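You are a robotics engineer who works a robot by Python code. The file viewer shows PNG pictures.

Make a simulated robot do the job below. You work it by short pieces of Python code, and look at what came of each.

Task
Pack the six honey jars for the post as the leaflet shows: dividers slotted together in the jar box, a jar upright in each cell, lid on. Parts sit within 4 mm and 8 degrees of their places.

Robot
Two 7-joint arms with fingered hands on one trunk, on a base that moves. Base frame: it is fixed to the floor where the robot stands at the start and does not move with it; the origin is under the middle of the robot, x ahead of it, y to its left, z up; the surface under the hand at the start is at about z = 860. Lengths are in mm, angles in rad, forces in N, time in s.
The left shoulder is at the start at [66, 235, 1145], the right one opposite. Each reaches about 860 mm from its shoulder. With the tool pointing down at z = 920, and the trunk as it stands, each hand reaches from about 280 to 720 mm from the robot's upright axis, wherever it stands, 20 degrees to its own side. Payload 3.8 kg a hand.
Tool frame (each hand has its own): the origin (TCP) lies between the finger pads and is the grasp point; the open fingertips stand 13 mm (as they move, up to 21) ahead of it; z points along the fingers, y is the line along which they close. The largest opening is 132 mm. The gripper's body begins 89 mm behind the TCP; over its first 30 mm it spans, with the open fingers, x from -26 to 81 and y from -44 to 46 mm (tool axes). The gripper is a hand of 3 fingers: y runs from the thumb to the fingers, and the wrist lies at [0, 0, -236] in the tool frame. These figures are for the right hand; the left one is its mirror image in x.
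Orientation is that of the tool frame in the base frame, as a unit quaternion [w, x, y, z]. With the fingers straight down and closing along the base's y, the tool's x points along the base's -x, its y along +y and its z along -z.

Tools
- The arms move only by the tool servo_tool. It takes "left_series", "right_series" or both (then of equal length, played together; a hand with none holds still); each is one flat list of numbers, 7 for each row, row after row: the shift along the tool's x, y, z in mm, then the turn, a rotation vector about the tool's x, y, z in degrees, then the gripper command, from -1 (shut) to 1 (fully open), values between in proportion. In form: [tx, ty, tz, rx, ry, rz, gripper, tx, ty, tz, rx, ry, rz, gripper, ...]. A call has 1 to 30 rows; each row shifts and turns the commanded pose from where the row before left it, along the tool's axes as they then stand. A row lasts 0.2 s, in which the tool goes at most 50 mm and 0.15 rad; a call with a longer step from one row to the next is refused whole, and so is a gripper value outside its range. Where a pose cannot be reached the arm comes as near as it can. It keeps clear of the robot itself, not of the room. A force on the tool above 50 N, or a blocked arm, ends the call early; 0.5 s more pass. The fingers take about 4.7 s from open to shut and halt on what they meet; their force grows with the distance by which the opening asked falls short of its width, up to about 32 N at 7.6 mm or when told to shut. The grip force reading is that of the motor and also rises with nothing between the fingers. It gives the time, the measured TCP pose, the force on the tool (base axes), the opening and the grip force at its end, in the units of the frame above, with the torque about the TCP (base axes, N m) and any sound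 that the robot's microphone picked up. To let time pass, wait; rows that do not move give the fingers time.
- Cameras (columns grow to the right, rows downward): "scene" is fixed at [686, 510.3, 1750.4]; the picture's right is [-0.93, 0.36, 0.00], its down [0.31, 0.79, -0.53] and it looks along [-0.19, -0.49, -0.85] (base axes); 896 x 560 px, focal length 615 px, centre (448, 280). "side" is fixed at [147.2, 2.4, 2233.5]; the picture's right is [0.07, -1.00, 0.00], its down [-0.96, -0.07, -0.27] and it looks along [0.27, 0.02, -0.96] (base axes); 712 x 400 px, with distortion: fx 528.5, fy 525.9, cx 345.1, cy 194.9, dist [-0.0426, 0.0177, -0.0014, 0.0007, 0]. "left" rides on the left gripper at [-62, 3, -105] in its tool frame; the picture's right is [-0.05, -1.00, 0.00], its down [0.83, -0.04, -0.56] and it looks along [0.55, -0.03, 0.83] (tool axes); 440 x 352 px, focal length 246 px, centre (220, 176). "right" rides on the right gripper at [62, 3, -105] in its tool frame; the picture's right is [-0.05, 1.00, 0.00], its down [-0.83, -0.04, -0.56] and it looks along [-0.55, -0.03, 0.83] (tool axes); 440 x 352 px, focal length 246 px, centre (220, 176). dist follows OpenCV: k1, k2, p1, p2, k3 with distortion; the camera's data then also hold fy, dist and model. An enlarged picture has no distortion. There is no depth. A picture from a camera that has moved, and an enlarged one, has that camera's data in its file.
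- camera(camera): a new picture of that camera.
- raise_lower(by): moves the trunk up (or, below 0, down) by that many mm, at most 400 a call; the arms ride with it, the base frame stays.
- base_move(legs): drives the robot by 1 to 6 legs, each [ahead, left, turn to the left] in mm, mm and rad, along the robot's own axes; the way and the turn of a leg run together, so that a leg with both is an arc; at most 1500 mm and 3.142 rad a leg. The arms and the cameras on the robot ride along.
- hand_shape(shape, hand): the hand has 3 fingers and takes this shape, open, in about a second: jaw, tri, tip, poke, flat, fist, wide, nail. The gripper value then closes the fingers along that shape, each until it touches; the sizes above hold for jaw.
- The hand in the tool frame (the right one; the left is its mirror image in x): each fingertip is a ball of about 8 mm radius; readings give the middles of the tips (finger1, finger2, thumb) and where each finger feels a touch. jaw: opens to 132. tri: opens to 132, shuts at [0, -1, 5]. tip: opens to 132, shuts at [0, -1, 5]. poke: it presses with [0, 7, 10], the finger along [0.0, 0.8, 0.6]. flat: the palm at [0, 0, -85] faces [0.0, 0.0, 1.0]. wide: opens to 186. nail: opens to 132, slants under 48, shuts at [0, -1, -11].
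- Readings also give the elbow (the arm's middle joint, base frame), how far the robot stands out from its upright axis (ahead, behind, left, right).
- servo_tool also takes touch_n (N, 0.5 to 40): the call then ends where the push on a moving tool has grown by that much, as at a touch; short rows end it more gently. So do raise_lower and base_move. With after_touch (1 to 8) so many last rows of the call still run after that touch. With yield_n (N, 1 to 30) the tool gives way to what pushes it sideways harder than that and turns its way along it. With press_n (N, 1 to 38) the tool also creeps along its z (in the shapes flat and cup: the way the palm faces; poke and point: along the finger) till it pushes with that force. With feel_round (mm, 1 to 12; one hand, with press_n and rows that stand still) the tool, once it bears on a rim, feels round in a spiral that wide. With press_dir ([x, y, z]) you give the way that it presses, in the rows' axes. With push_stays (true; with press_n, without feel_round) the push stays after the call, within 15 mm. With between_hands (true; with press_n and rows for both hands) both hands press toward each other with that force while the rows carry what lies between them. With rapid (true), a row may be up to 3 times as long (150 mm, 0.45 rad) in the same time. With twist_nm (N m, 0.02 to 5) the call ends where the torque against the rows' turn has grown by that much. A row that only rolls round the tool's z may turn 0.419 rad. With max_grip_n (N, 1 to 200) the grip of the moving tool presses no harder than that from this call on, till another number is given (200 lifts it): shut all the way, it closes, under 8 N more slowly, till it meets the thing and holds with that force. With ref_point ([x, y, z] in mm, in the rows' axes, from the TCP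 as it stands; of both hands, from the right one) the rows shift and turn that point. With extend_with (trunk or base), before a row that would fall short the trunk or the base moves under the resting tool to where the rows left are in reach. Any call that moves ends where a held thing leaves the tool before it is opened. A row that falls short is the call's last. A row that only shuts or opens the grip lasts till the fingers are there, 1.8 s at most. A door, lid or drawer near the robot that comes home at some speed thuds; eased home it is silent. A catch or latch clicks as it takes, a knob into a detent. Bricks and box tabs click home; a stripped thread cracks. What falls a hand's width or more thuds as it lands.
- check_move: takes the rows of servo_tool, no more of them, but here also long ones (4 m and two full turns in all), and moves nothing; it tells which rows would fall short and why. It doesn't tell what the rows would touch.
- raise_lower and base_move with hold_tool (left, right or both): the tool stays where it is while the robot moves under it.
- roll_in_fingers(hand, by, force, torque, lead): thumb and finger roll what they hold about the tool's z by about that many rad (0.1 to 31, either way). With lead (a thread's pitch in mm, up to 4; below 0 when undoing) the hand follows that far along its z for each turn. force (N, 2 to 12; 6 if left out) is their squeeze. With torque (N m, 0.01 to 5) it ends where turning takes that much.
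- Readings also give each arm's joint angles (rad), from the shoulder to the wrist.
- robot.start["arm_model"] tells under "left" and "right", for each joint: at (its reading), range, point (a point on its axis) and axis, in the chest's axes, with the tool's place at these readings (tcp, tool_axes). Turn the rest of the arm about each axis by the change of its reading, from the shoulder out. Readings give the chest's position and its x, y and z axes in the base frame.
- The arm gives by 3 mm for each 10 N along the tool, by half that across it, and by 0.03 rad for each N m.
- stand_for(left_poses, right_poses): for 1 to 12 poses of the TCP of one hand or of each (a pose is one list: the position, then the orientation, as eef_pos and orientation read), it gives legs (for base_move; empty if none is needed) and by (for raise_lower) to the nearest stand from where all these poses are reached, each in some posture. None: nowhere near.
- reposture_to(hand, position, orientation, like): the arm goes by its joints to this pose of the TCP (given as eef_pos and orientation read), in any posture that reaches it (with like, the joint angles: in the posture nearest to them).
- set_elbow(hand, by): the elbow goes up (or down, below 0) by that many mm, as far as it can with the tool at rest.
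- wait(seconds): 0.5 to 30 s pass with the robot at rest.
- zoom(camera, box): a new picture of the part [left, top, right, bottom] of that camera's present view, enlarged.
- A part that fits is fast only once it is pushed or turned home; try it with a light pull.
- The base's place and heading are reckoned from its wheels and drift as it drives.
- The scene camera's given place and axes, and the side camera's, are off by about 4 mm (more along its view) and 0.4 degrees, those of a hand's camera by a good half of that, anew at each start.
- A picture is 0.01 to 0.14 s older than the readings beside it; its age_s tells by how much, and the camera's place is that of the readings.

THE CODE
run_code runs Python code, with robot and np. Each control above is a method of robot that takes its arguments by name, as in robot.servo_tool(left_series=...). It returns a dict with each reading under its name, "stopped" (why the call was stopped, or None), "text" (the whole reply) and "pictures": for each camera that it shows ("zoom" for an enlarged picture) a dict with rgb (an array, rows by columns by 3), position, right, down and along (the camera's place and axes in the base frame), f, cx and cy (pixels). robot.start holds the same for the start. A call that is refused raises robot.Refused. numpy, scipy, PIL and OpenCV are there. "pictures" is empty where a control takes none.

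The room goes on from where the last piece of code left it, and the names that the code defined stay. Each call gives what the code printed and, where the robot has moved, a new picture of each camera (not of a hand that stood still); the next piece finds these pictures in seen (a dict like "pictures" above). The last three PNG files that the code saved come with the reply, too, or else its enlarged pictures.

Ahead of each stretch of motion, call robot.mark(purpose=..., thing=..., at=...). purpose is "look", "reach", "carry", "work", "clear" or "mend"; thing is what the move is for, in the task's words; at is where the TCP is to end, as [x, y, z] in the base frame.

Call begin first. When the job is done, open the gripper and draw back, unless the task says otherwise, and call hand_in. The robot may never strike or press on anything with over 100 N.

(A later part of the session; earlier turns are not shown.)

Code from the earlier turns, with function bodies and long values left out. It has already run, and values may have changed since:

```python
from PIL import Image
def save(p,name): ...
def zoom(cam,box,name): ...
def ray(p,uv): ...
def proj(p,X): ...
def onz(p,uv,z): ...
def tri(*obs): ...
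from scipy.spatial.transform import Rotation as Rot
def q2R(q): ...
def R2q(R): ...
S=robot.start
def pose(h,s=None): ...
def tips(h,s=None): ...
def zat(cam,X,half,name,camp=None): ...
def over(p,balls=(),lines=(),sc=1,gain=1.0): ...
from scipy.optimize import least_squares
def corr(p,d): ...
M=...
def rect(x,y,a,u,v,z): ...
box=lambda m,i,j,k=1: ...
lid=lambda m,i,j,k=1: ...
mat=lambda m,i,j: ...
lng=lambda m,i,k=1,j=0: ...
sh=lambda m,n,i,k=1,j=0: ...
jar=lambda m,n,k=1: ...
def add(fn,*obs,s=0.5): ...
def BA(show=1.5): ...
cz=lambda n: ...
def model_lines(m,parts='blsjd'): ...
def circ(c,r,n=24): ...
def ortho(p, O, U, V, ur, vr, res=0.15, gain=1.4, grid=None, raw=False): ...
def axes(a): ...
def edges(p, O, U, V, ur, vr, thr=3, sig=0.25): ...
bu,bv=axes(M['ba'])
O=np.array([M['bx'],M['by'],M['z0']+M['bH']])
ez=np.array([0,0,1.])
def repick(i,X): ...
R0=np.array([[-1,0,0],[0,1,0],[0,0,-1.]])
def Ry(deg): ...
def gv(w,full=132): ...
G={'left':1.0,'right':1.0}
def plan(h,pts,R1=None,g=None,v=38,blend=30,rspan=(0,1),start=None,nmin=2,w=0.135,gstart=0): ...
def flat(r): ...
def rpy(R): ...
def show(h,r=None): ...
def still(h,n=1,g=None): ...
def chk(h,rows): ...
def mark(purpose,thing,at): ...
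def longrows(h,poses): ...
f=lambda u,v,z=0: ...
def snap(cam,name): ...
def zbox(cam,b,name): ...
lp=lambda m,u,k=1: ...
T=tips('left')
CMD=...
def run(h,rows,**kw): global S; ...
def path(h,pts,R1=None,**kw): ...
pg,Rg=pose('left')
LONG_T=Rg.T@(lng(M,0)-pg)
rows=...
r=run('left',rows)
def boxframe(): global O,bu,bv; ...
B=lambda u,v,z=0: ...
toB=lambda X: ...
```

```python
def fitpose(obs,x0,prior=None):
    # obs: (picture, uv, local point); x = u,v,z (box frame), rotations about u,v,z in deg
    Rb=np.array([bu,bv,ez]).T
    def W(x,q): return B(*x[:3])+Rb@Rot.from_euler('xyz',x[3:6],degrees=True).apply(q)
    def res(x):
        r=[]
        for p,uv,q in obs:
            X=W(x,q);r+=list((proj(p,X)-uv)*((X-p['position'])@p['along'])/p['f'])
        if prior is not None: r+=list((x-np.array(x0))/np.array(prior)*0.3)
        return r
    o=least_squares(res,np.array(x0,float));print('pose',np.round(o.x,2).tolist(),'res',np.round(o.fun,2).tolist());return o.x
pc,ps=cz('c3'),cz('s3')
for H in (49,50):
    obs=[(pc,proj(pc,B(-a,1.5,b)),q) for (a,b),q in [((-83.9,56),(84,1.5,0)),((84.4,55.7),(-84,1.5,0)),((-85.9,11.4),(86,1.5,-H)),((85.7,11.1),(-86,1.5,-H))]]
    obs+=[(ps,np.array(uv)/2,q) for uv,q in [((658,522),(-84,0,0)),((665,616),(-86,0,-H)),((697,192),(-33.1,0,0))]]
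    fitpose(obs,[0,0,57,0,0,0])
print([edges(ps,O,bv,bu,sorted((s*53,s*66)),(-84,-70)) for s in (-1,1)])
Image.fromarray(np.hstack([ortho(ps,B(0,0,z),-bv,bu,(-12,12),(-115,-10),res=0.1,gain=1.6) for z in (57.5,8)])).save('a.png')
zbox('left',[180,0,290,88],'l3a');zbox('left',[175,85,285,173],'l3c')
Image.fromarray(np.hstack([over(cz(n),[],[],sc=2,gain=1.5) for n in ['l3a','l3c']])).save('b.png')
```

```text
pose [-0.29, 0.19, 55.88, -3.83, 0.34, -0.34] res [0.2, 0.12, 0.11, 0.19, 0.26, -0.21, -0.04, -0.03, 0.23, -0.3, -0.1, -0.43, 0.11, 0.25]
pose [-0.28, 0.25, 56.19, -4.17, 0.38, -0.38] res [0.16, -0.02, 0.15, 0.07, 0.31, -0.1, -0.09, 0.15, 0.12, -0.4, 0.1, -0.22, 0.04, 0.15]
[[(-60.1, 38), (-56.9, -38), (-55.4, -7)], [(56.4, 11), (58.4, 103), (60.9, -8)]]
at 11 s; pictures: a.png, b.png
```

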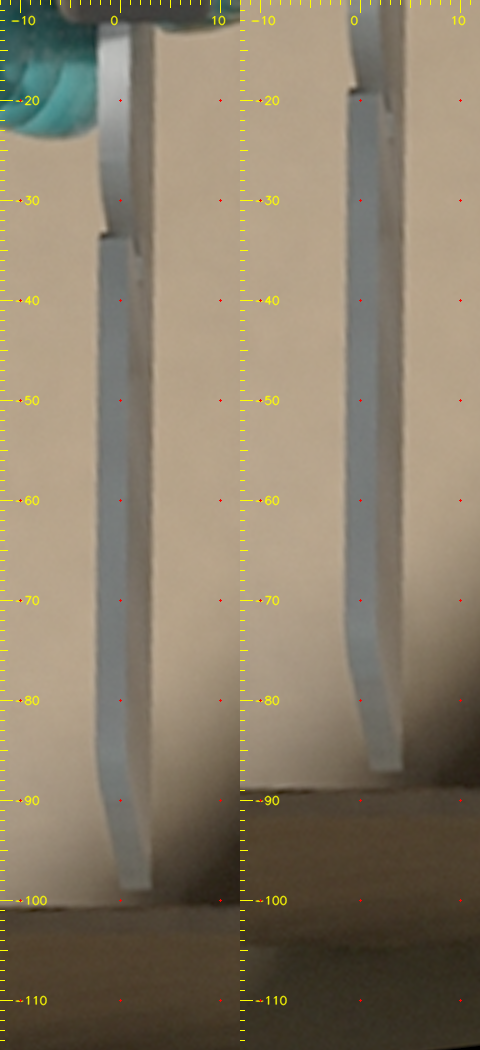

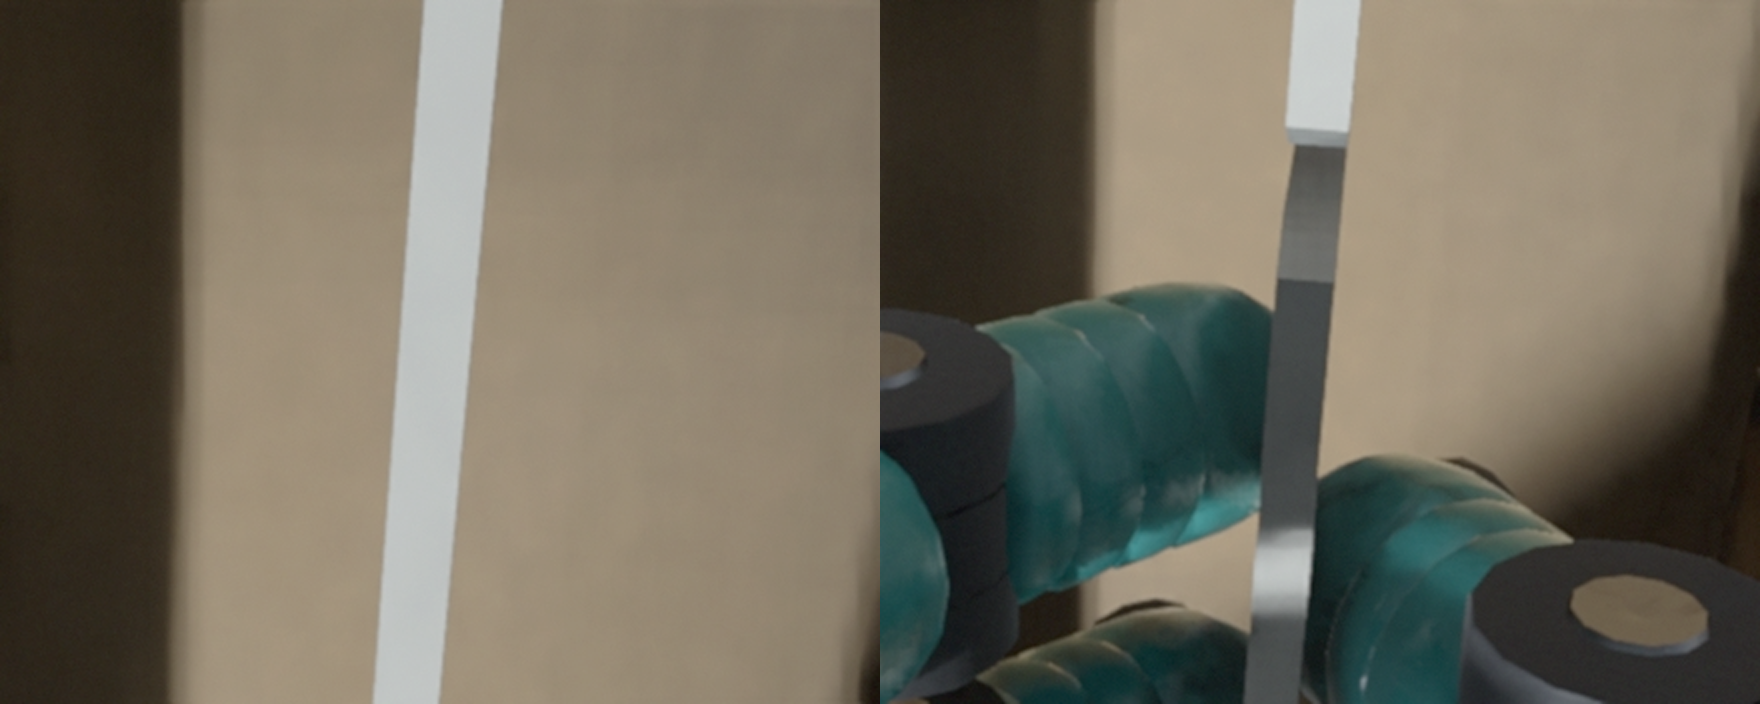

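```python
def brot(a,b,c):
    Rb=np.array([bu,bv,ez]).T; return Rb@Rot.from_euler('xyz',[a,b,c],degrees=True).as_matrix()@Rb.T
def bd(u,v,z): return u*bu+v*bv+z*ez
p,R=CMD['left']
rows=path('left',[p+bd(0.4,0.9,-3),p+bd(0.4,0.9,-12)],brot(3.9,-0.3,0.2)@R,v=4,blend=2,rspan=(0,0.3),w=0.04)
print(len(rows));r=run('left',rows,touch_n=2)
def look_long(n,ztop):
    zat('scene',B(0,0,ztop-25),45,'c'+n);zat('side',B(-55,0,ztop-25),24,'s'+n)
    pc,ps=cz('c'+n),cz('s'+n)
    Image.fromarray(ortho(pc,B(0,2),-bu,ez,(-100,100),(ztop-62,max(ztop+12,10)),res=0.12)).save('a.png')
    Image.fromarray(np.hstack([ortho(ps,B(0,0,z),-bv,bu,(-12,12),(-105,-10),res=0.1,gain=1.6) for z in (ztop,ztop-49)])).save('b.png')
    return pc,ps
pc,ps=look_long('4',44);print(toB(pose('left')[0]))
```

```text
6
t 12.0 left [547.4 -39.1 961.7] yaw,ry,rx [-2.51, -0.43, 4.0] F [-0.4, -0.2, 1.3] T [0.03, -0.1, 0.04] w 0.0 gf 14.9 stop None
   tips [[-12.3, 5.6, 4.8], [12.1, 6.4, 5.1], [-0.8, -7.6, 4.1]] j [1.997, 0.4, -1.3, 1.077, -1.517, 1.674, -0.511] {'left_touch': [[-11.1, 0.6, 5.4], [12.6, 1.3, 5.7], [-0.4, -2.1, 3.8]], "left joints allow a turn about the tool's z of": [2.443, -3.491]}
[ 1.7  1.4 35.9]
at 12 s; pictures: scene, left, side, a.png, b.png
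```

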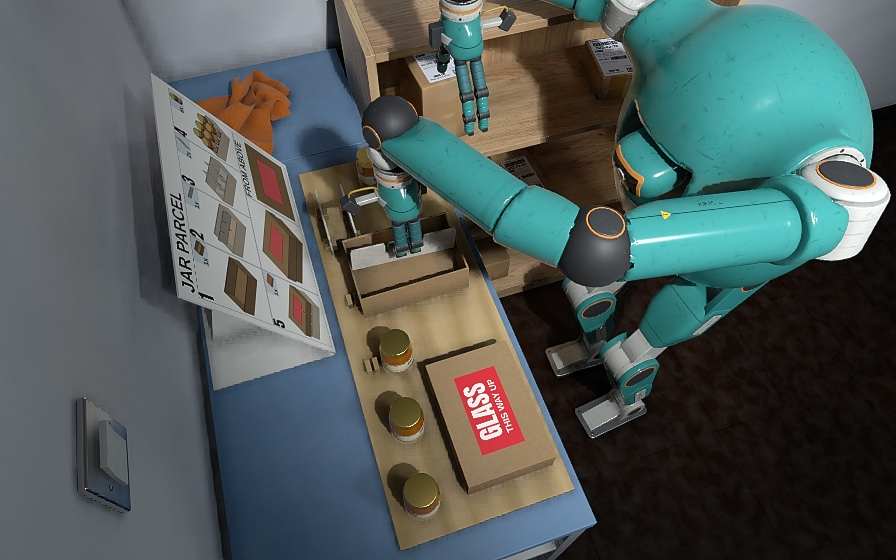

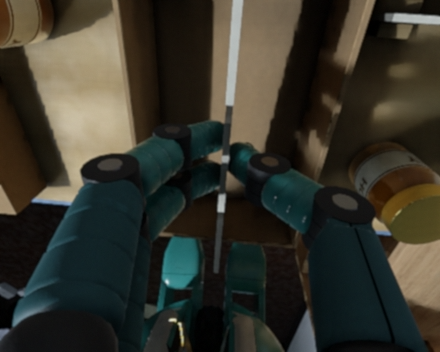

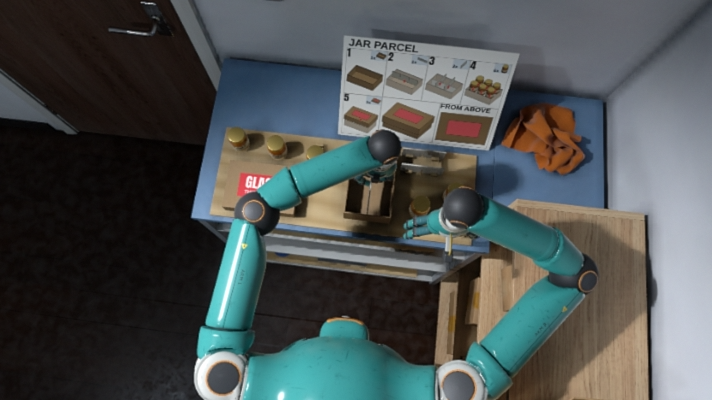

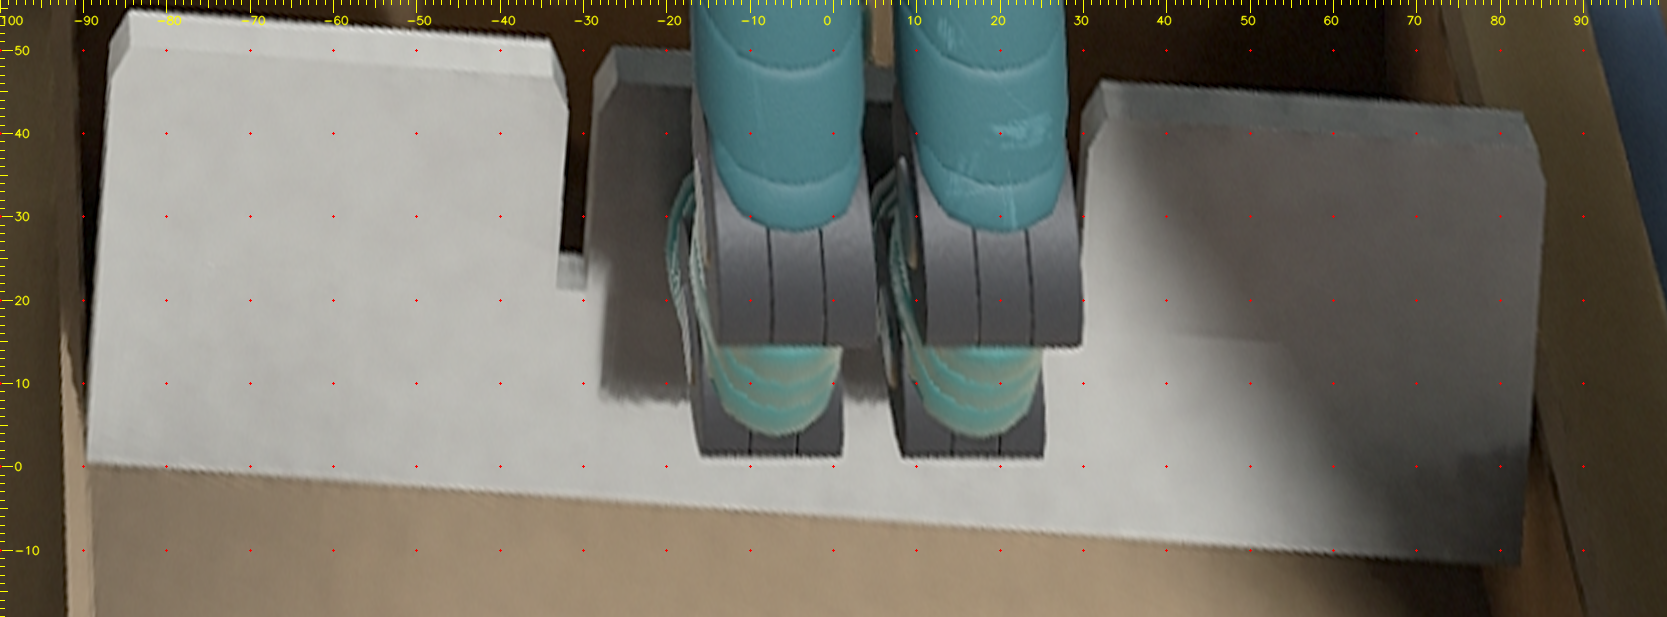

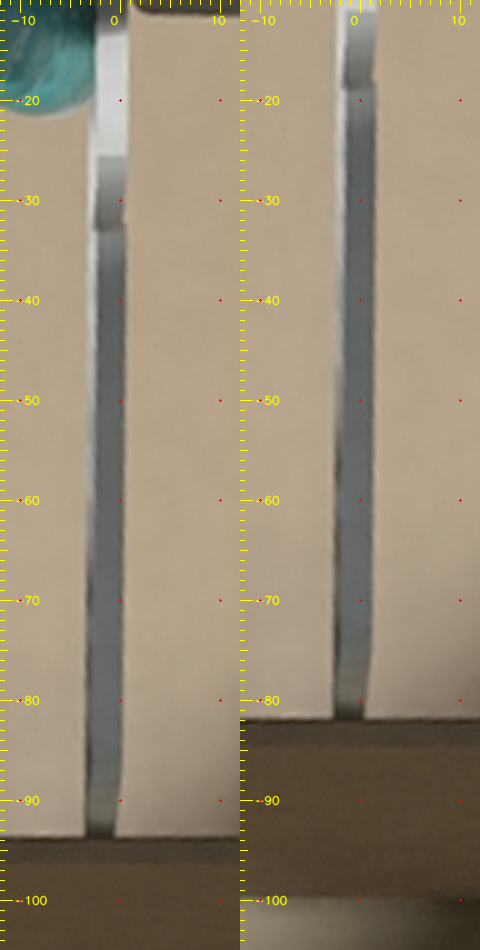

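```python
def box_edges(p):
    for s in (-1,1):
        print('  end',s,[edges(p,O,bu,bv,sorted((s*82,s*96)),w,thr=8) for w in ((-50,-30),(30,50))])
        print('  side',s,[edges(p,O,bv,bu,sorted((s*53,s*66)),w,thr=8) for w in ((-80,-60),(60,80))])
zat('scene',B(0,0,0),52,'c4b');box_edges(cz('c4b'));box_edges(ps)
Image.fromarray(np.hstack([ortho(q,O,-bv,bu,(-70,70),(-100,100),res=0.2) for q in [ps,cz('c4b')]])).save('a.png')
print(CMD['left'][0],rpy(CMD['left'][1]))
```

```text
end -1 [[(-88.9, -19), (-86.4, -17)], [(-88.9, 123), (-86.4, -32), (-85.5, -81)]]
  side -1 [[(-64.4, -17), (-60.8, -17)], [(-64.7, -13), (-63.0, -19), (-61.4, 148), (-58.8, 18), (-57.7, -49)]]
  end 1 [[(82.4, -21), (85.1, -34), (89.1, 45), (92.3, -70)], [(89.2, 52), (92.3, -177), (93.1, 11)]]
  side 1 [[(54.8, 177), (57.4, -16)], [(57.3, 158), (59.9, -20)]]
  end -1 [[(-83.1, -35)], [(-85.9, 38), (-82.9, -79)]]
  side -1 [[(-60.5, 31), (-57.3, -31)], []]
  end 1 [[], []]
  side 1 [[(56.5, 17), (58.5, 103), (61.0, -10)], []]
[546.1 -39.  960. ] [-2.5 -0.5  3.9]
at 12 s; pictures: a.png
```

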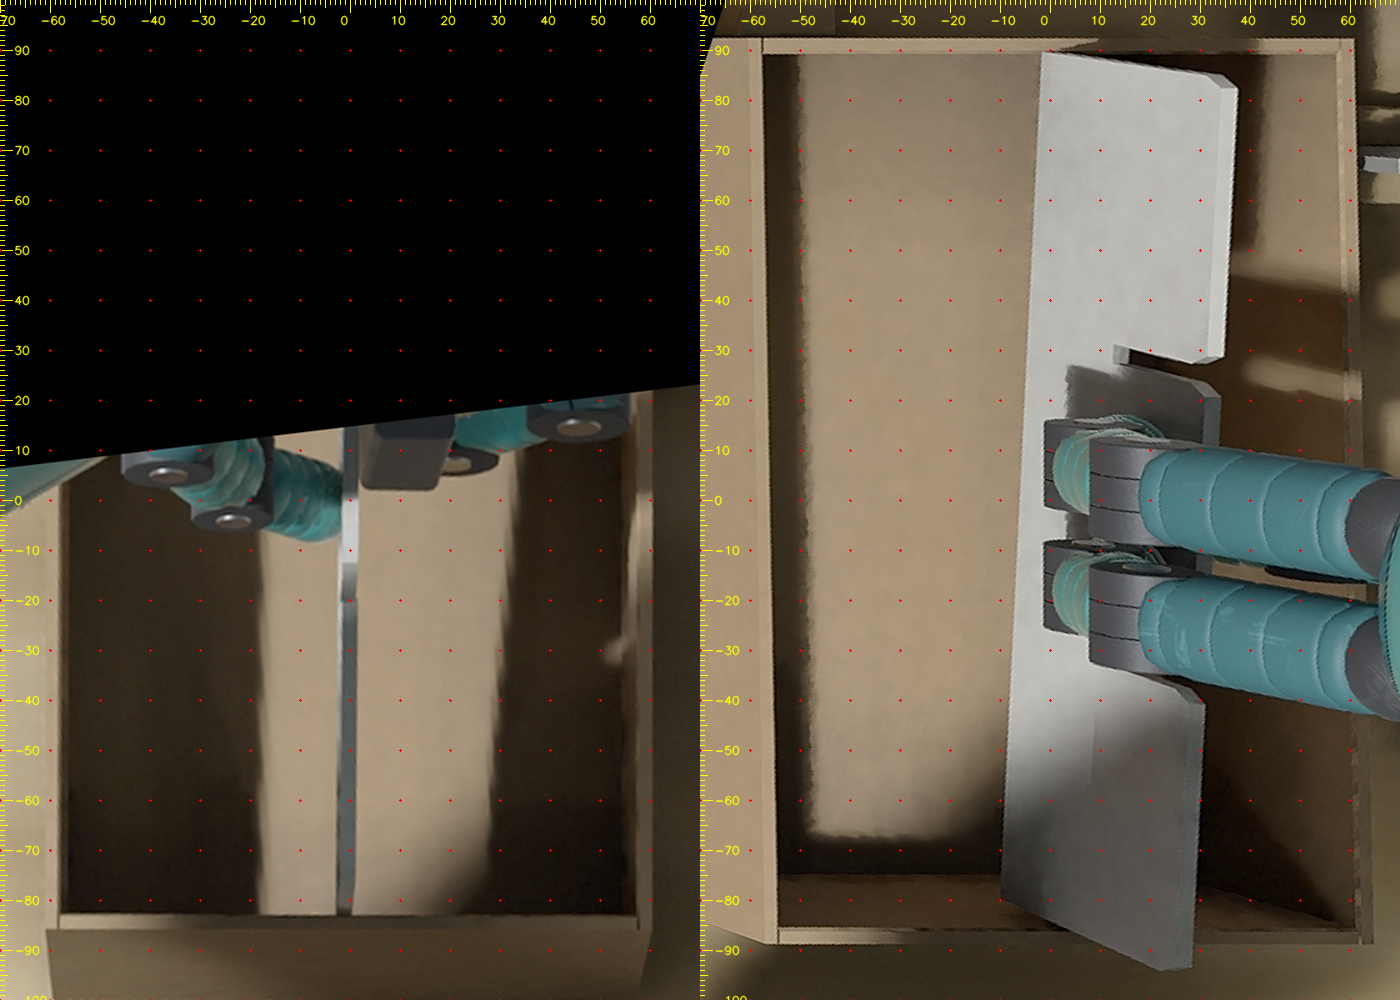

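```python
p,R=CMD['left']
mark('mend','long divider',p+bd(-1.3,-0.5,6))
rows=path('left',[p+bd(-1.3,-0.5,6)],brot(0,2.5,0)@R,v=2,w=0.02)
print(len(rows));r=run('left',rows)
pc,ps=look_long('5',47);print(toB(pose('left')[0]),toB(CMD['left'][0]));zat('scene',B(0,0,0),52,'c4b');box_edges(cz('c4b'));box_edges(ps)
```

```text
5
t 13.2 left [546.6 -38.5 966.1] yaw,ry,rx [-2.47, 1.86, 3.94] F [-0.1, 0.3, -0.5] T [-0.01, -0.01, -0.02] w 0.0 gf 15.1 stop None
   tips [[-12.3, 5.6, 4.8], [12.1, 6.4, 5.1], [-0.8, -7.6, 4.1]] j [2.004, 0.382, -1.29, 1.018, -1.487, 1.707, -0.548] {'left_touch': [[-10.4, 1.2, 4.8], [12.3, 1.1, 5.4], [0.0, -1.7, 5.8]], "left joints allow a turn about the tool's z of": [2.443, -3.491]}
[ 0.9  1.9 40.3] [-0.9  0.9 40.2]
  end -1 [[(-89.7, -14)], [(-89.7, 143), (-87.2, -35), (-86.3, -97)]]
  side -1 [[(-60.6, -19), (-57.0, -11)], [(-62.5, -18), (-60.8, 161), (-60.1, -16), (-58.3, 17), (-57.2, -53)]]
  end 1 [[(82.4, -26), (84.5, -17), (87.0, 53), (91.0, -37)], [(87.1, 46), (90.2, -126), (91.8, -59)]]
  side 1 [[(57.9, 186), (58.7, -13), (60.5, -18)], [(57.8, 167), (60.4, -23)]]
  end -1 [[(-86.7, -30)], [(-89.6, 74), (-86.6, -113)]]
  side -1 [[(-60.2, 23), (-57.0, -24)], []]
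  end 1 [[], []]
  side 1 [[(56.3, 16), (58.3, 105), (60.8, -11)], []]
at 13 s; pictures: scene, left, side, a.png, b.png
```

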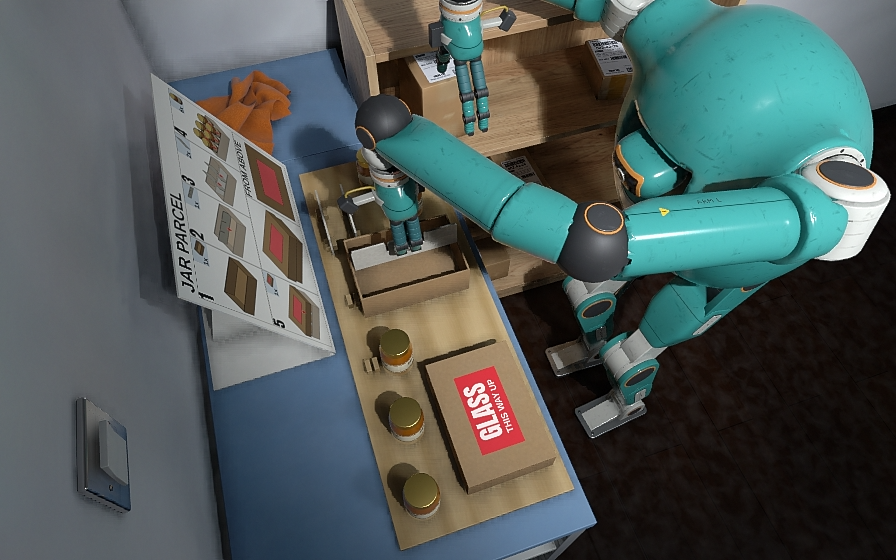

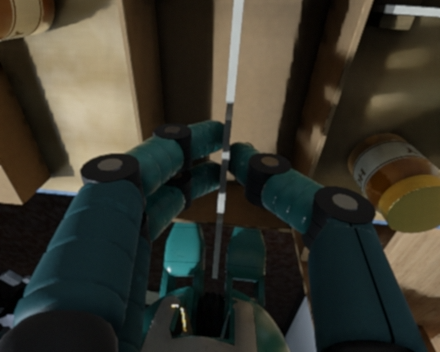

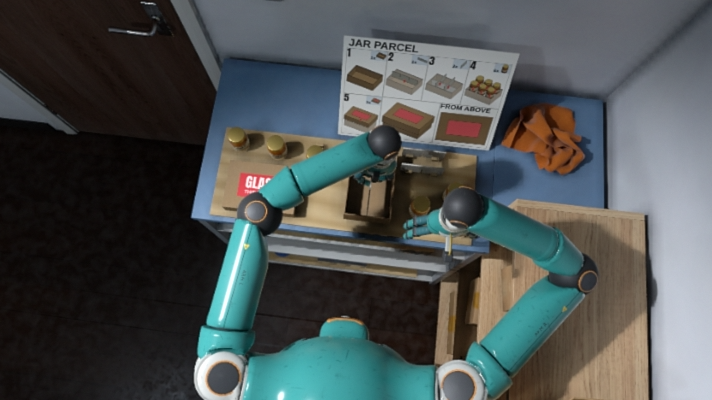

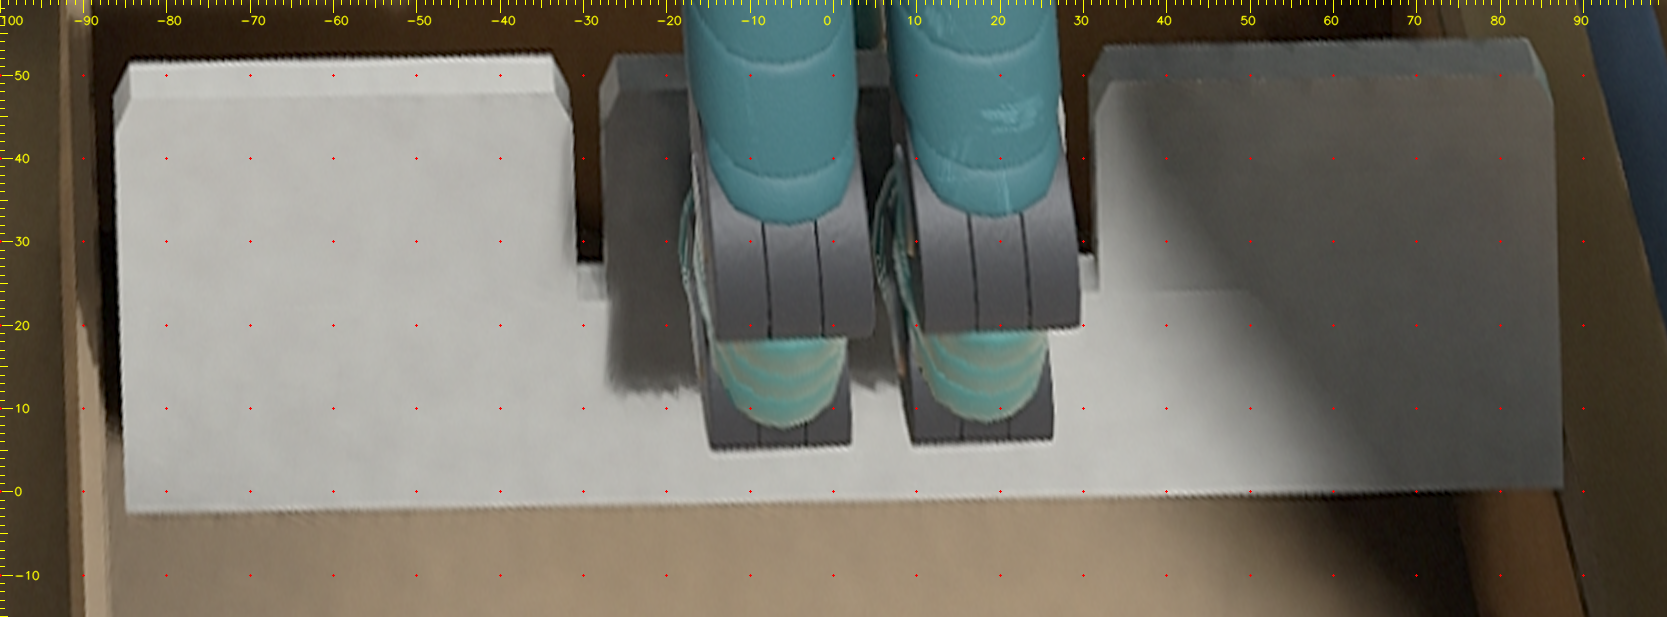

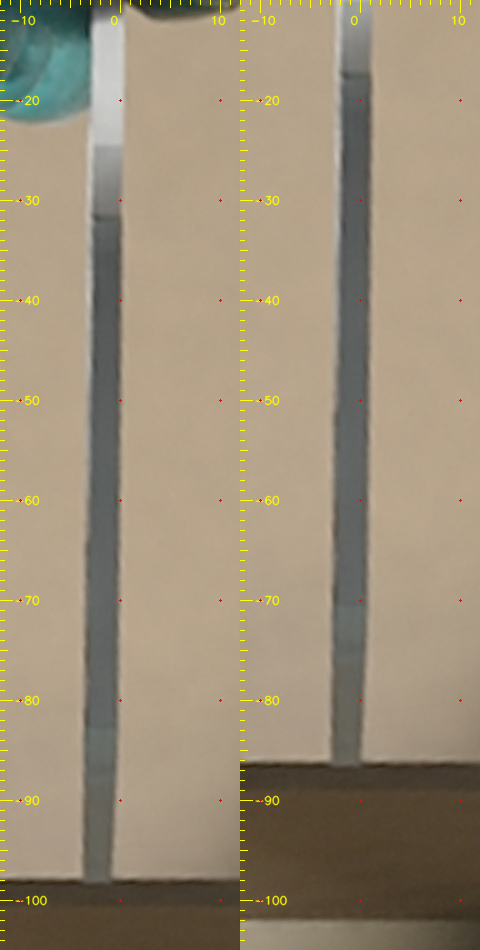

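```python
p,R=CMD['left']
mark('carry','long divider',B(1,1,-14))
rows=path('left',[p+bd(2.0,-0.3,0),p+bd(1.8,-0.5,-9)],brot(0,-1.2,0.2)@R,v=2.5,blend=1,rspan=(0.2,0.8))
print(len(rows));r=run('left',rows,touch_n=1.5)
pc,ps=look_long('6',39);print(toB(pose('left')[0]),toB(CMD['left'][0]));zat('scene',B(0,0,0),52,'c4b');box_edges(cz('c4b'));box_edges(ps)
```

```text
6
t 14.7 left [548.4 -40.4 957.7] yaw,ry,rx [-2.55, 0.84, 3.57] F [-1.3, 0.1, 0.0] T [0.02, 0.01, -0.01] w 0.0 gf 14.8 stop None
   tips [[-12.3, 5.6, 4.8], [12.1, 6.4, 5.1], [-0.8, -7.6, 4.1]] j [1.99, 0.387, -1.297, 1.042, -1.504, 1.679, -0.534] {'left_touch': [[-10.8, 1.4, 4.7], [12.1, 0.8, 5.1], [-0.8, -1.8, 5.3]], "left joints allow a turn about the tool's z of": [2.443, -3.491]}
[ 2.7  0.1 31.9] [ 0.9  0.4 31.2]
  end -1 [[(-89.1, -19), (-86.7, -12)], [(-89.1, 106), (-86.7, -20), (-85.8, -77)]]
  side -1 [[(-60.6, -14), (-57.0, -17)], [(-62.5, -18), (-60.8, 162), (-60.0, -15), (-58.3, 18), (-57.2, -52)]]
  end 1 [[(84.6, -9), (87.6, 66), (90.7, -57), (91.5, -42)], [(87.6, 45), (90.7, -123), (92.4, -60)]]
  side 1 [[(57.9, 184), (58.7, -12), (60.5, -18)], [(57.8, 165), (60.4, -23)]]
  end -1 [[(-86.2, -31)], [(-89.0, 50), (-86.0, -90)]]
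  side -1 [[(-60.3, 27), (-57.0, -29)], []]
  end 1 [[], []]
  side 1 [[(56.3, 22), (58.2, 101), (60.8, -8)], []]
at 15 s; pictures: scene, left, side, a.png, b.png
```

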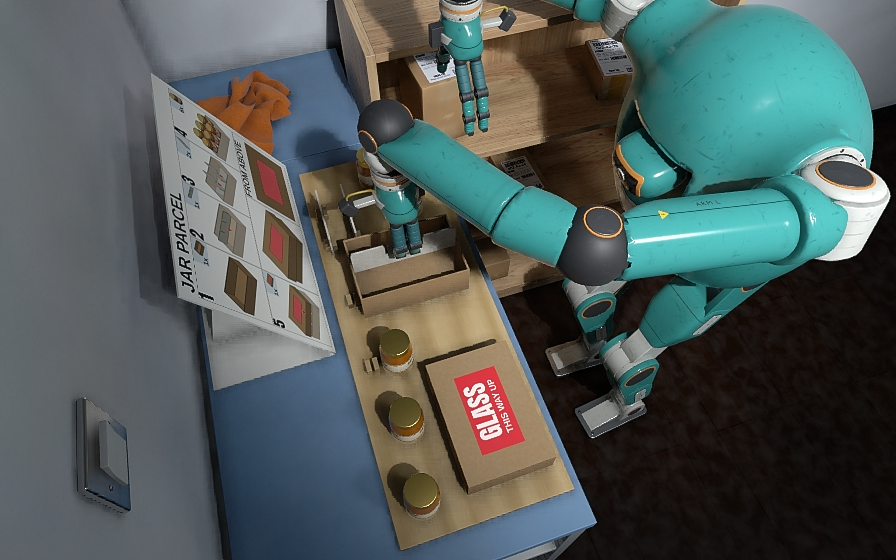

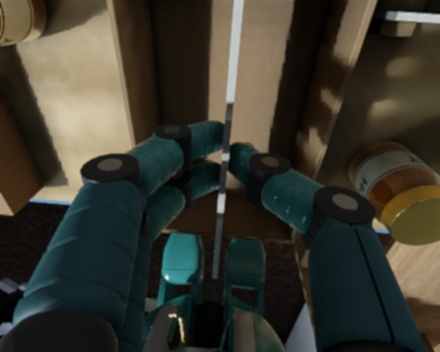

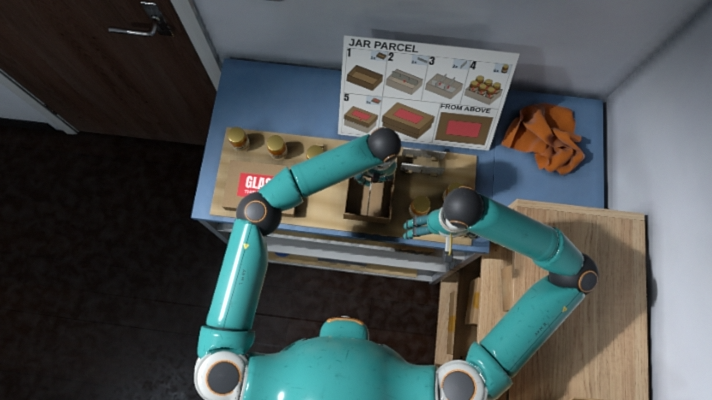

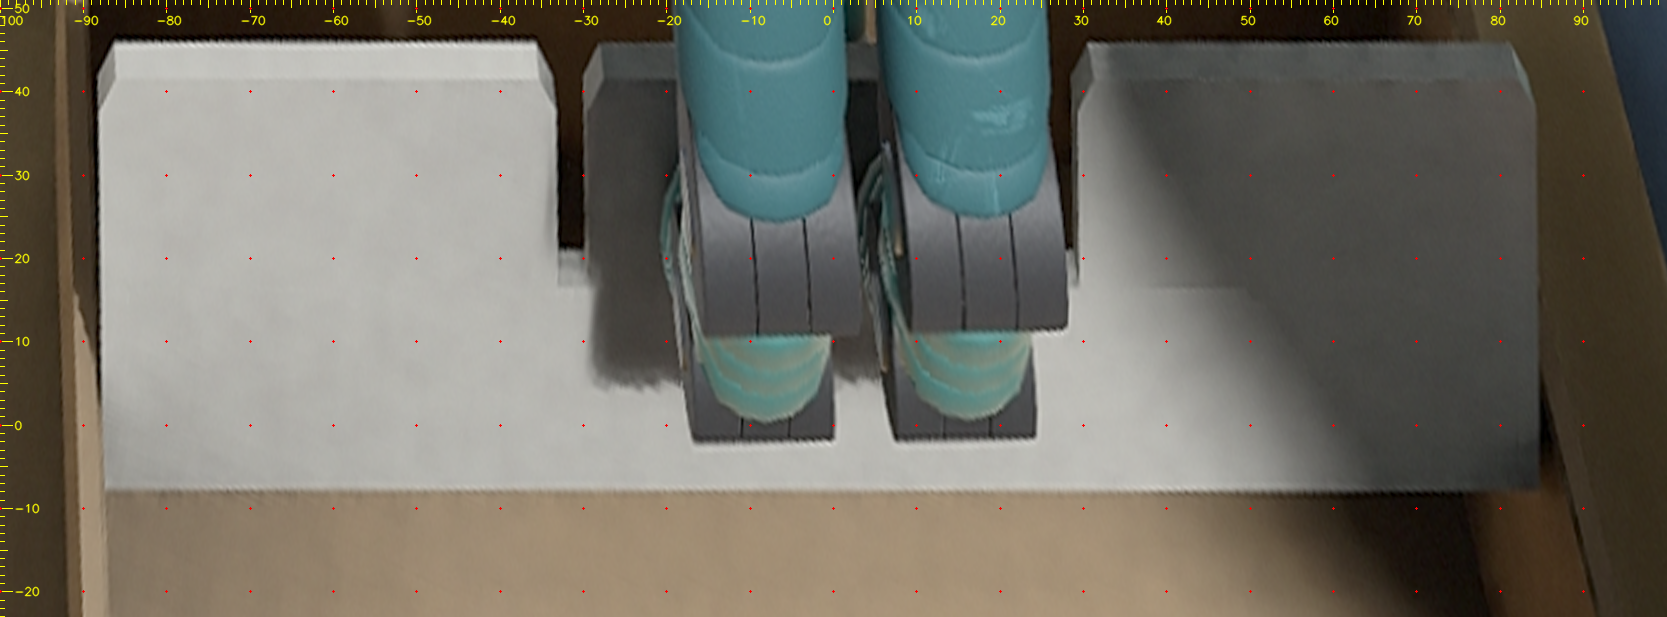

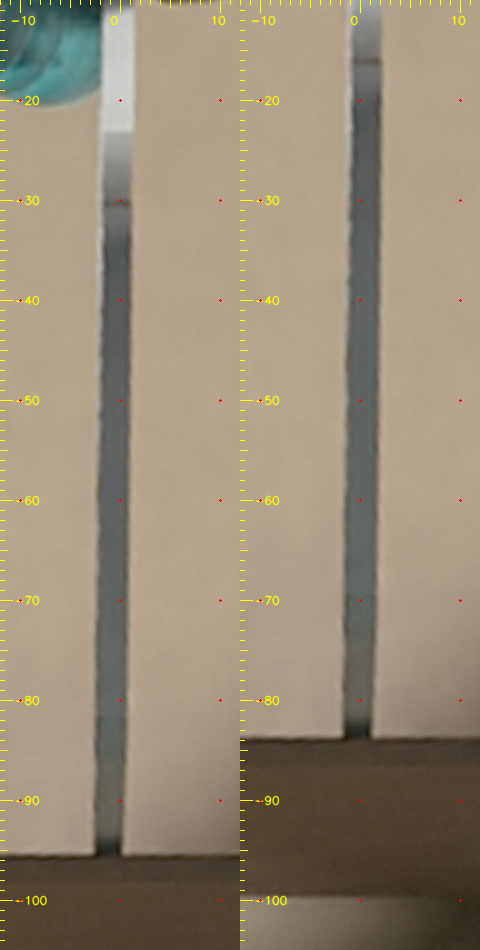

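```python
p,R=CMD['left'];R1=brot(0.6,0,0.35)@R;p1=p+bd(-0.9,0.4,-41)
rows=path('left',[p+bd(-0.9,0.4,-8),p1],R1,v=5,blend=4,rspan=(0,0.5))
rows=np.vstack([rows,plan('left',[p1+bd(0,0,-8)],R1,v=1.2,start=(p1,R1))])
print(len(rows));r=run('left',rows,touch_n=1.5)
zt=toB(pose('left')[0])[2]+8.6;print(zt)
pc,ps=look_long('7',zt);print(toB(pose('left')[0]),toB(CMD['left'][0]));zat('scene',B(0,0,0),52,'c4b');box_edges(cz('c4b'));box_edges(ps)
```

```text
19
cmd reset; wanted [545.7 -39.6 908. ]
t 18.5 left [546.1 -40.2 914.7] yaw,ry,rx [-2.09, 0.6, 4.6] F [0.2, -0.5, 1.4] T [0.0, 0.02, 0.01] w 0.0 gf 15.2 stop stopped in row 17 (left hand): the force on the tool changed by as much as was asked; the commanded pose now lies on the row's line, as far along as the tool got
   tips [[-12.3, 5.6, 4.8], [12.1, 6.4, 5.1], [-0.8, -7.6, 4.1]] j [1.93, 0.368, -1.337, 1.059, -1.548, 1.621, -0.51] {'left_touch': [[-10.9, 0.8, 5.0], [11.6, 0.6, 5.3], [-0.3, -2.1, 4.6]], "left joints allow a turn about the tool's z of": [2.443, -3.491], 'stopped in row 17 (left hand)': "the force on the tool changed by as much as was asked; the commanded pose now lies on the row's line, as far along as the tool got"}
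-2.5416385815500693
[  0.4   0.2 -11.1] [  0.4   0.2 -11.1]
  end -1 [[(-86.4, -14), (-83.4, -9)], [(-89.5, 16), (-87.1, -17)]]
  side -1 [[(-60.6, -10), (-57.0, -19)], [(-65.0, 14), (-63.7, -19), (-62.5, -19), (-60.8, 163), (-60.1, -16), (-58.3, 17), (-57.2, -52)]]
  end 1 [[(87.2, 57), (90.3, -102)], [(87.2, 49), (90.3, -124), (91.9, -60)]]
  side 1 [[(57.9, 181), (58.7, -12), (60.4, -16)], [(57.8, 160), (58.6, -10), (60.4, -22)]]
  end -1 [[(-86.8, -40)], [(-86.6, -26)]]
  side -1 [[(-60.2, 36), (-57.0, -40)], []]
  end 1 [[], []]
  side 1 [[(56.2, 27), (58.3, 101), (60.8, -9)], []]
at 18 s; pictures: scene, left, side, a.png, b.png
```

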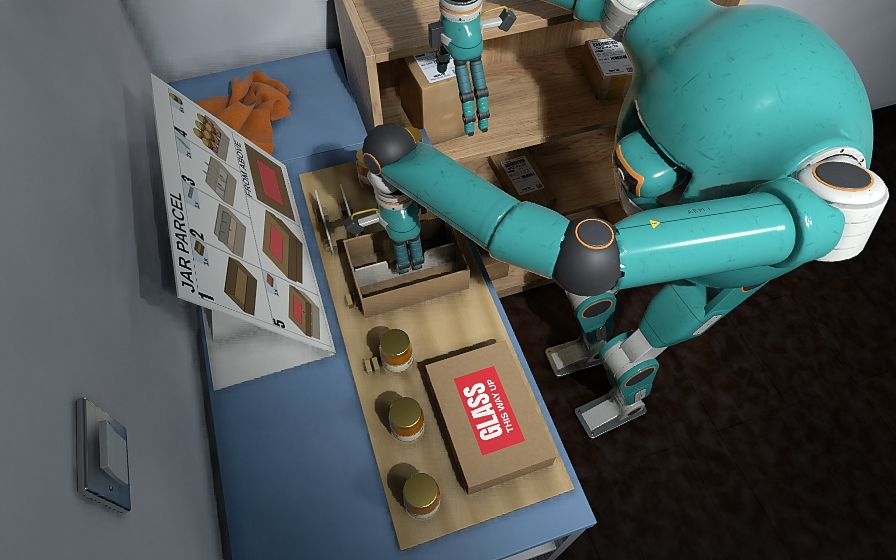

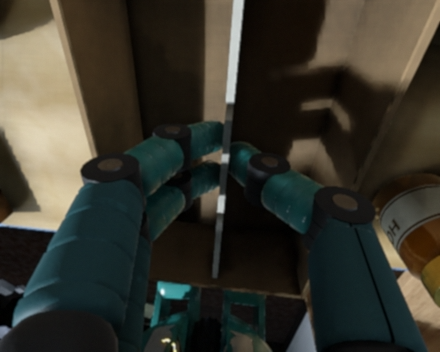

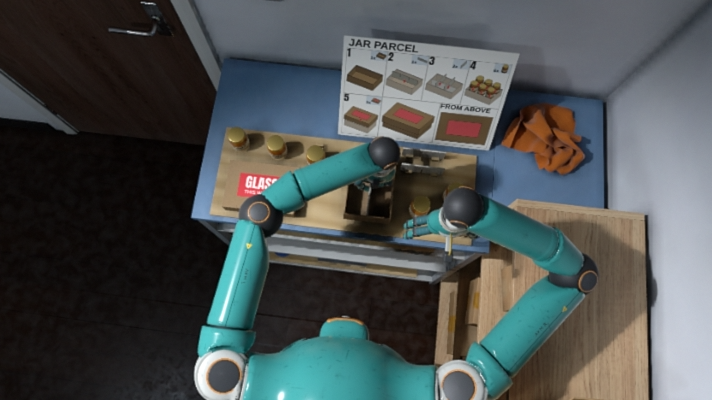

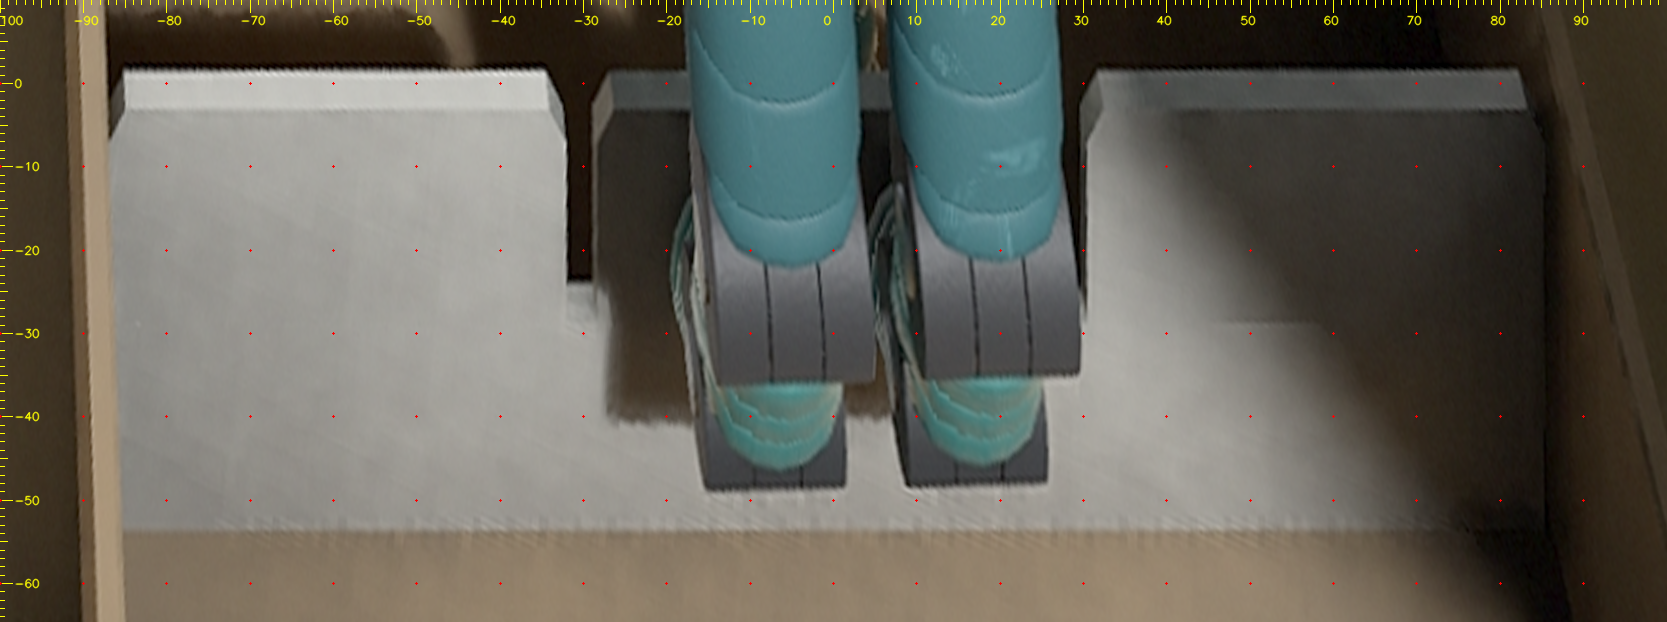

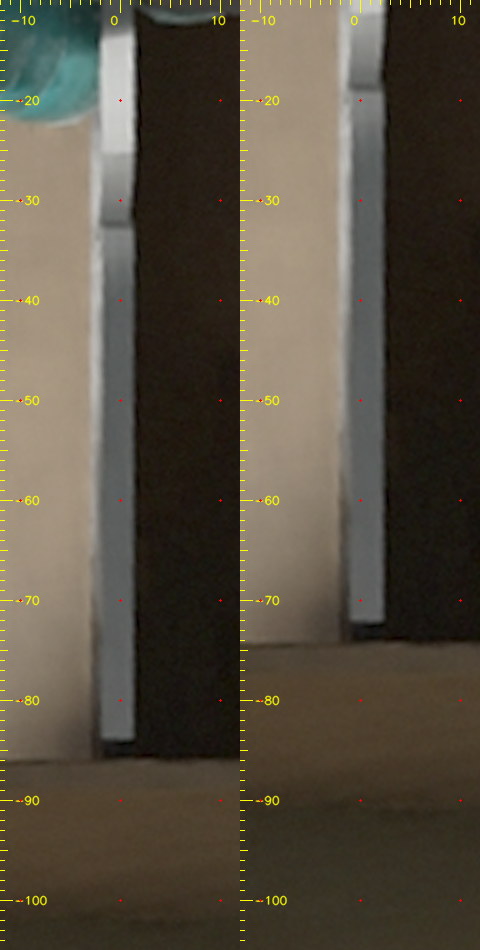

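```python
CMD['left']=(np.array([545.7,-39.6,914.5]),R1)
mark('clear','long divider',[560,150,1030])
r=run('left',still('left',1,gv(13)))
pc,ps=look_long('8',-3.3)
```

```text
t 19.6 left [546.2 -40.1 914.5] yaw,ry,rx [-2.09, 0.6, 4.6] F [-0.1, -0.1, 0.4] T [0.01, 0.0, 0.0] w 11.1 gf 0.0 stop None
   tips [[-12.3, 15.1, 6.8], [11.2, 14.7, 6.1], [0.7, -15.3, 4.8]] j [1.93, 0.368, -1.337, 1.058, -1.548, 1.62, -0.51] {'left_mean force': [-0.14, -0.12, 0.87], 'right_mean force': [-0.1, -0.06, -0.09], "left joints allow a turn about the tool's z of": [2.443, -3.491]}
at 20 s; pictures: scene, left, side, a.png, b.png
```

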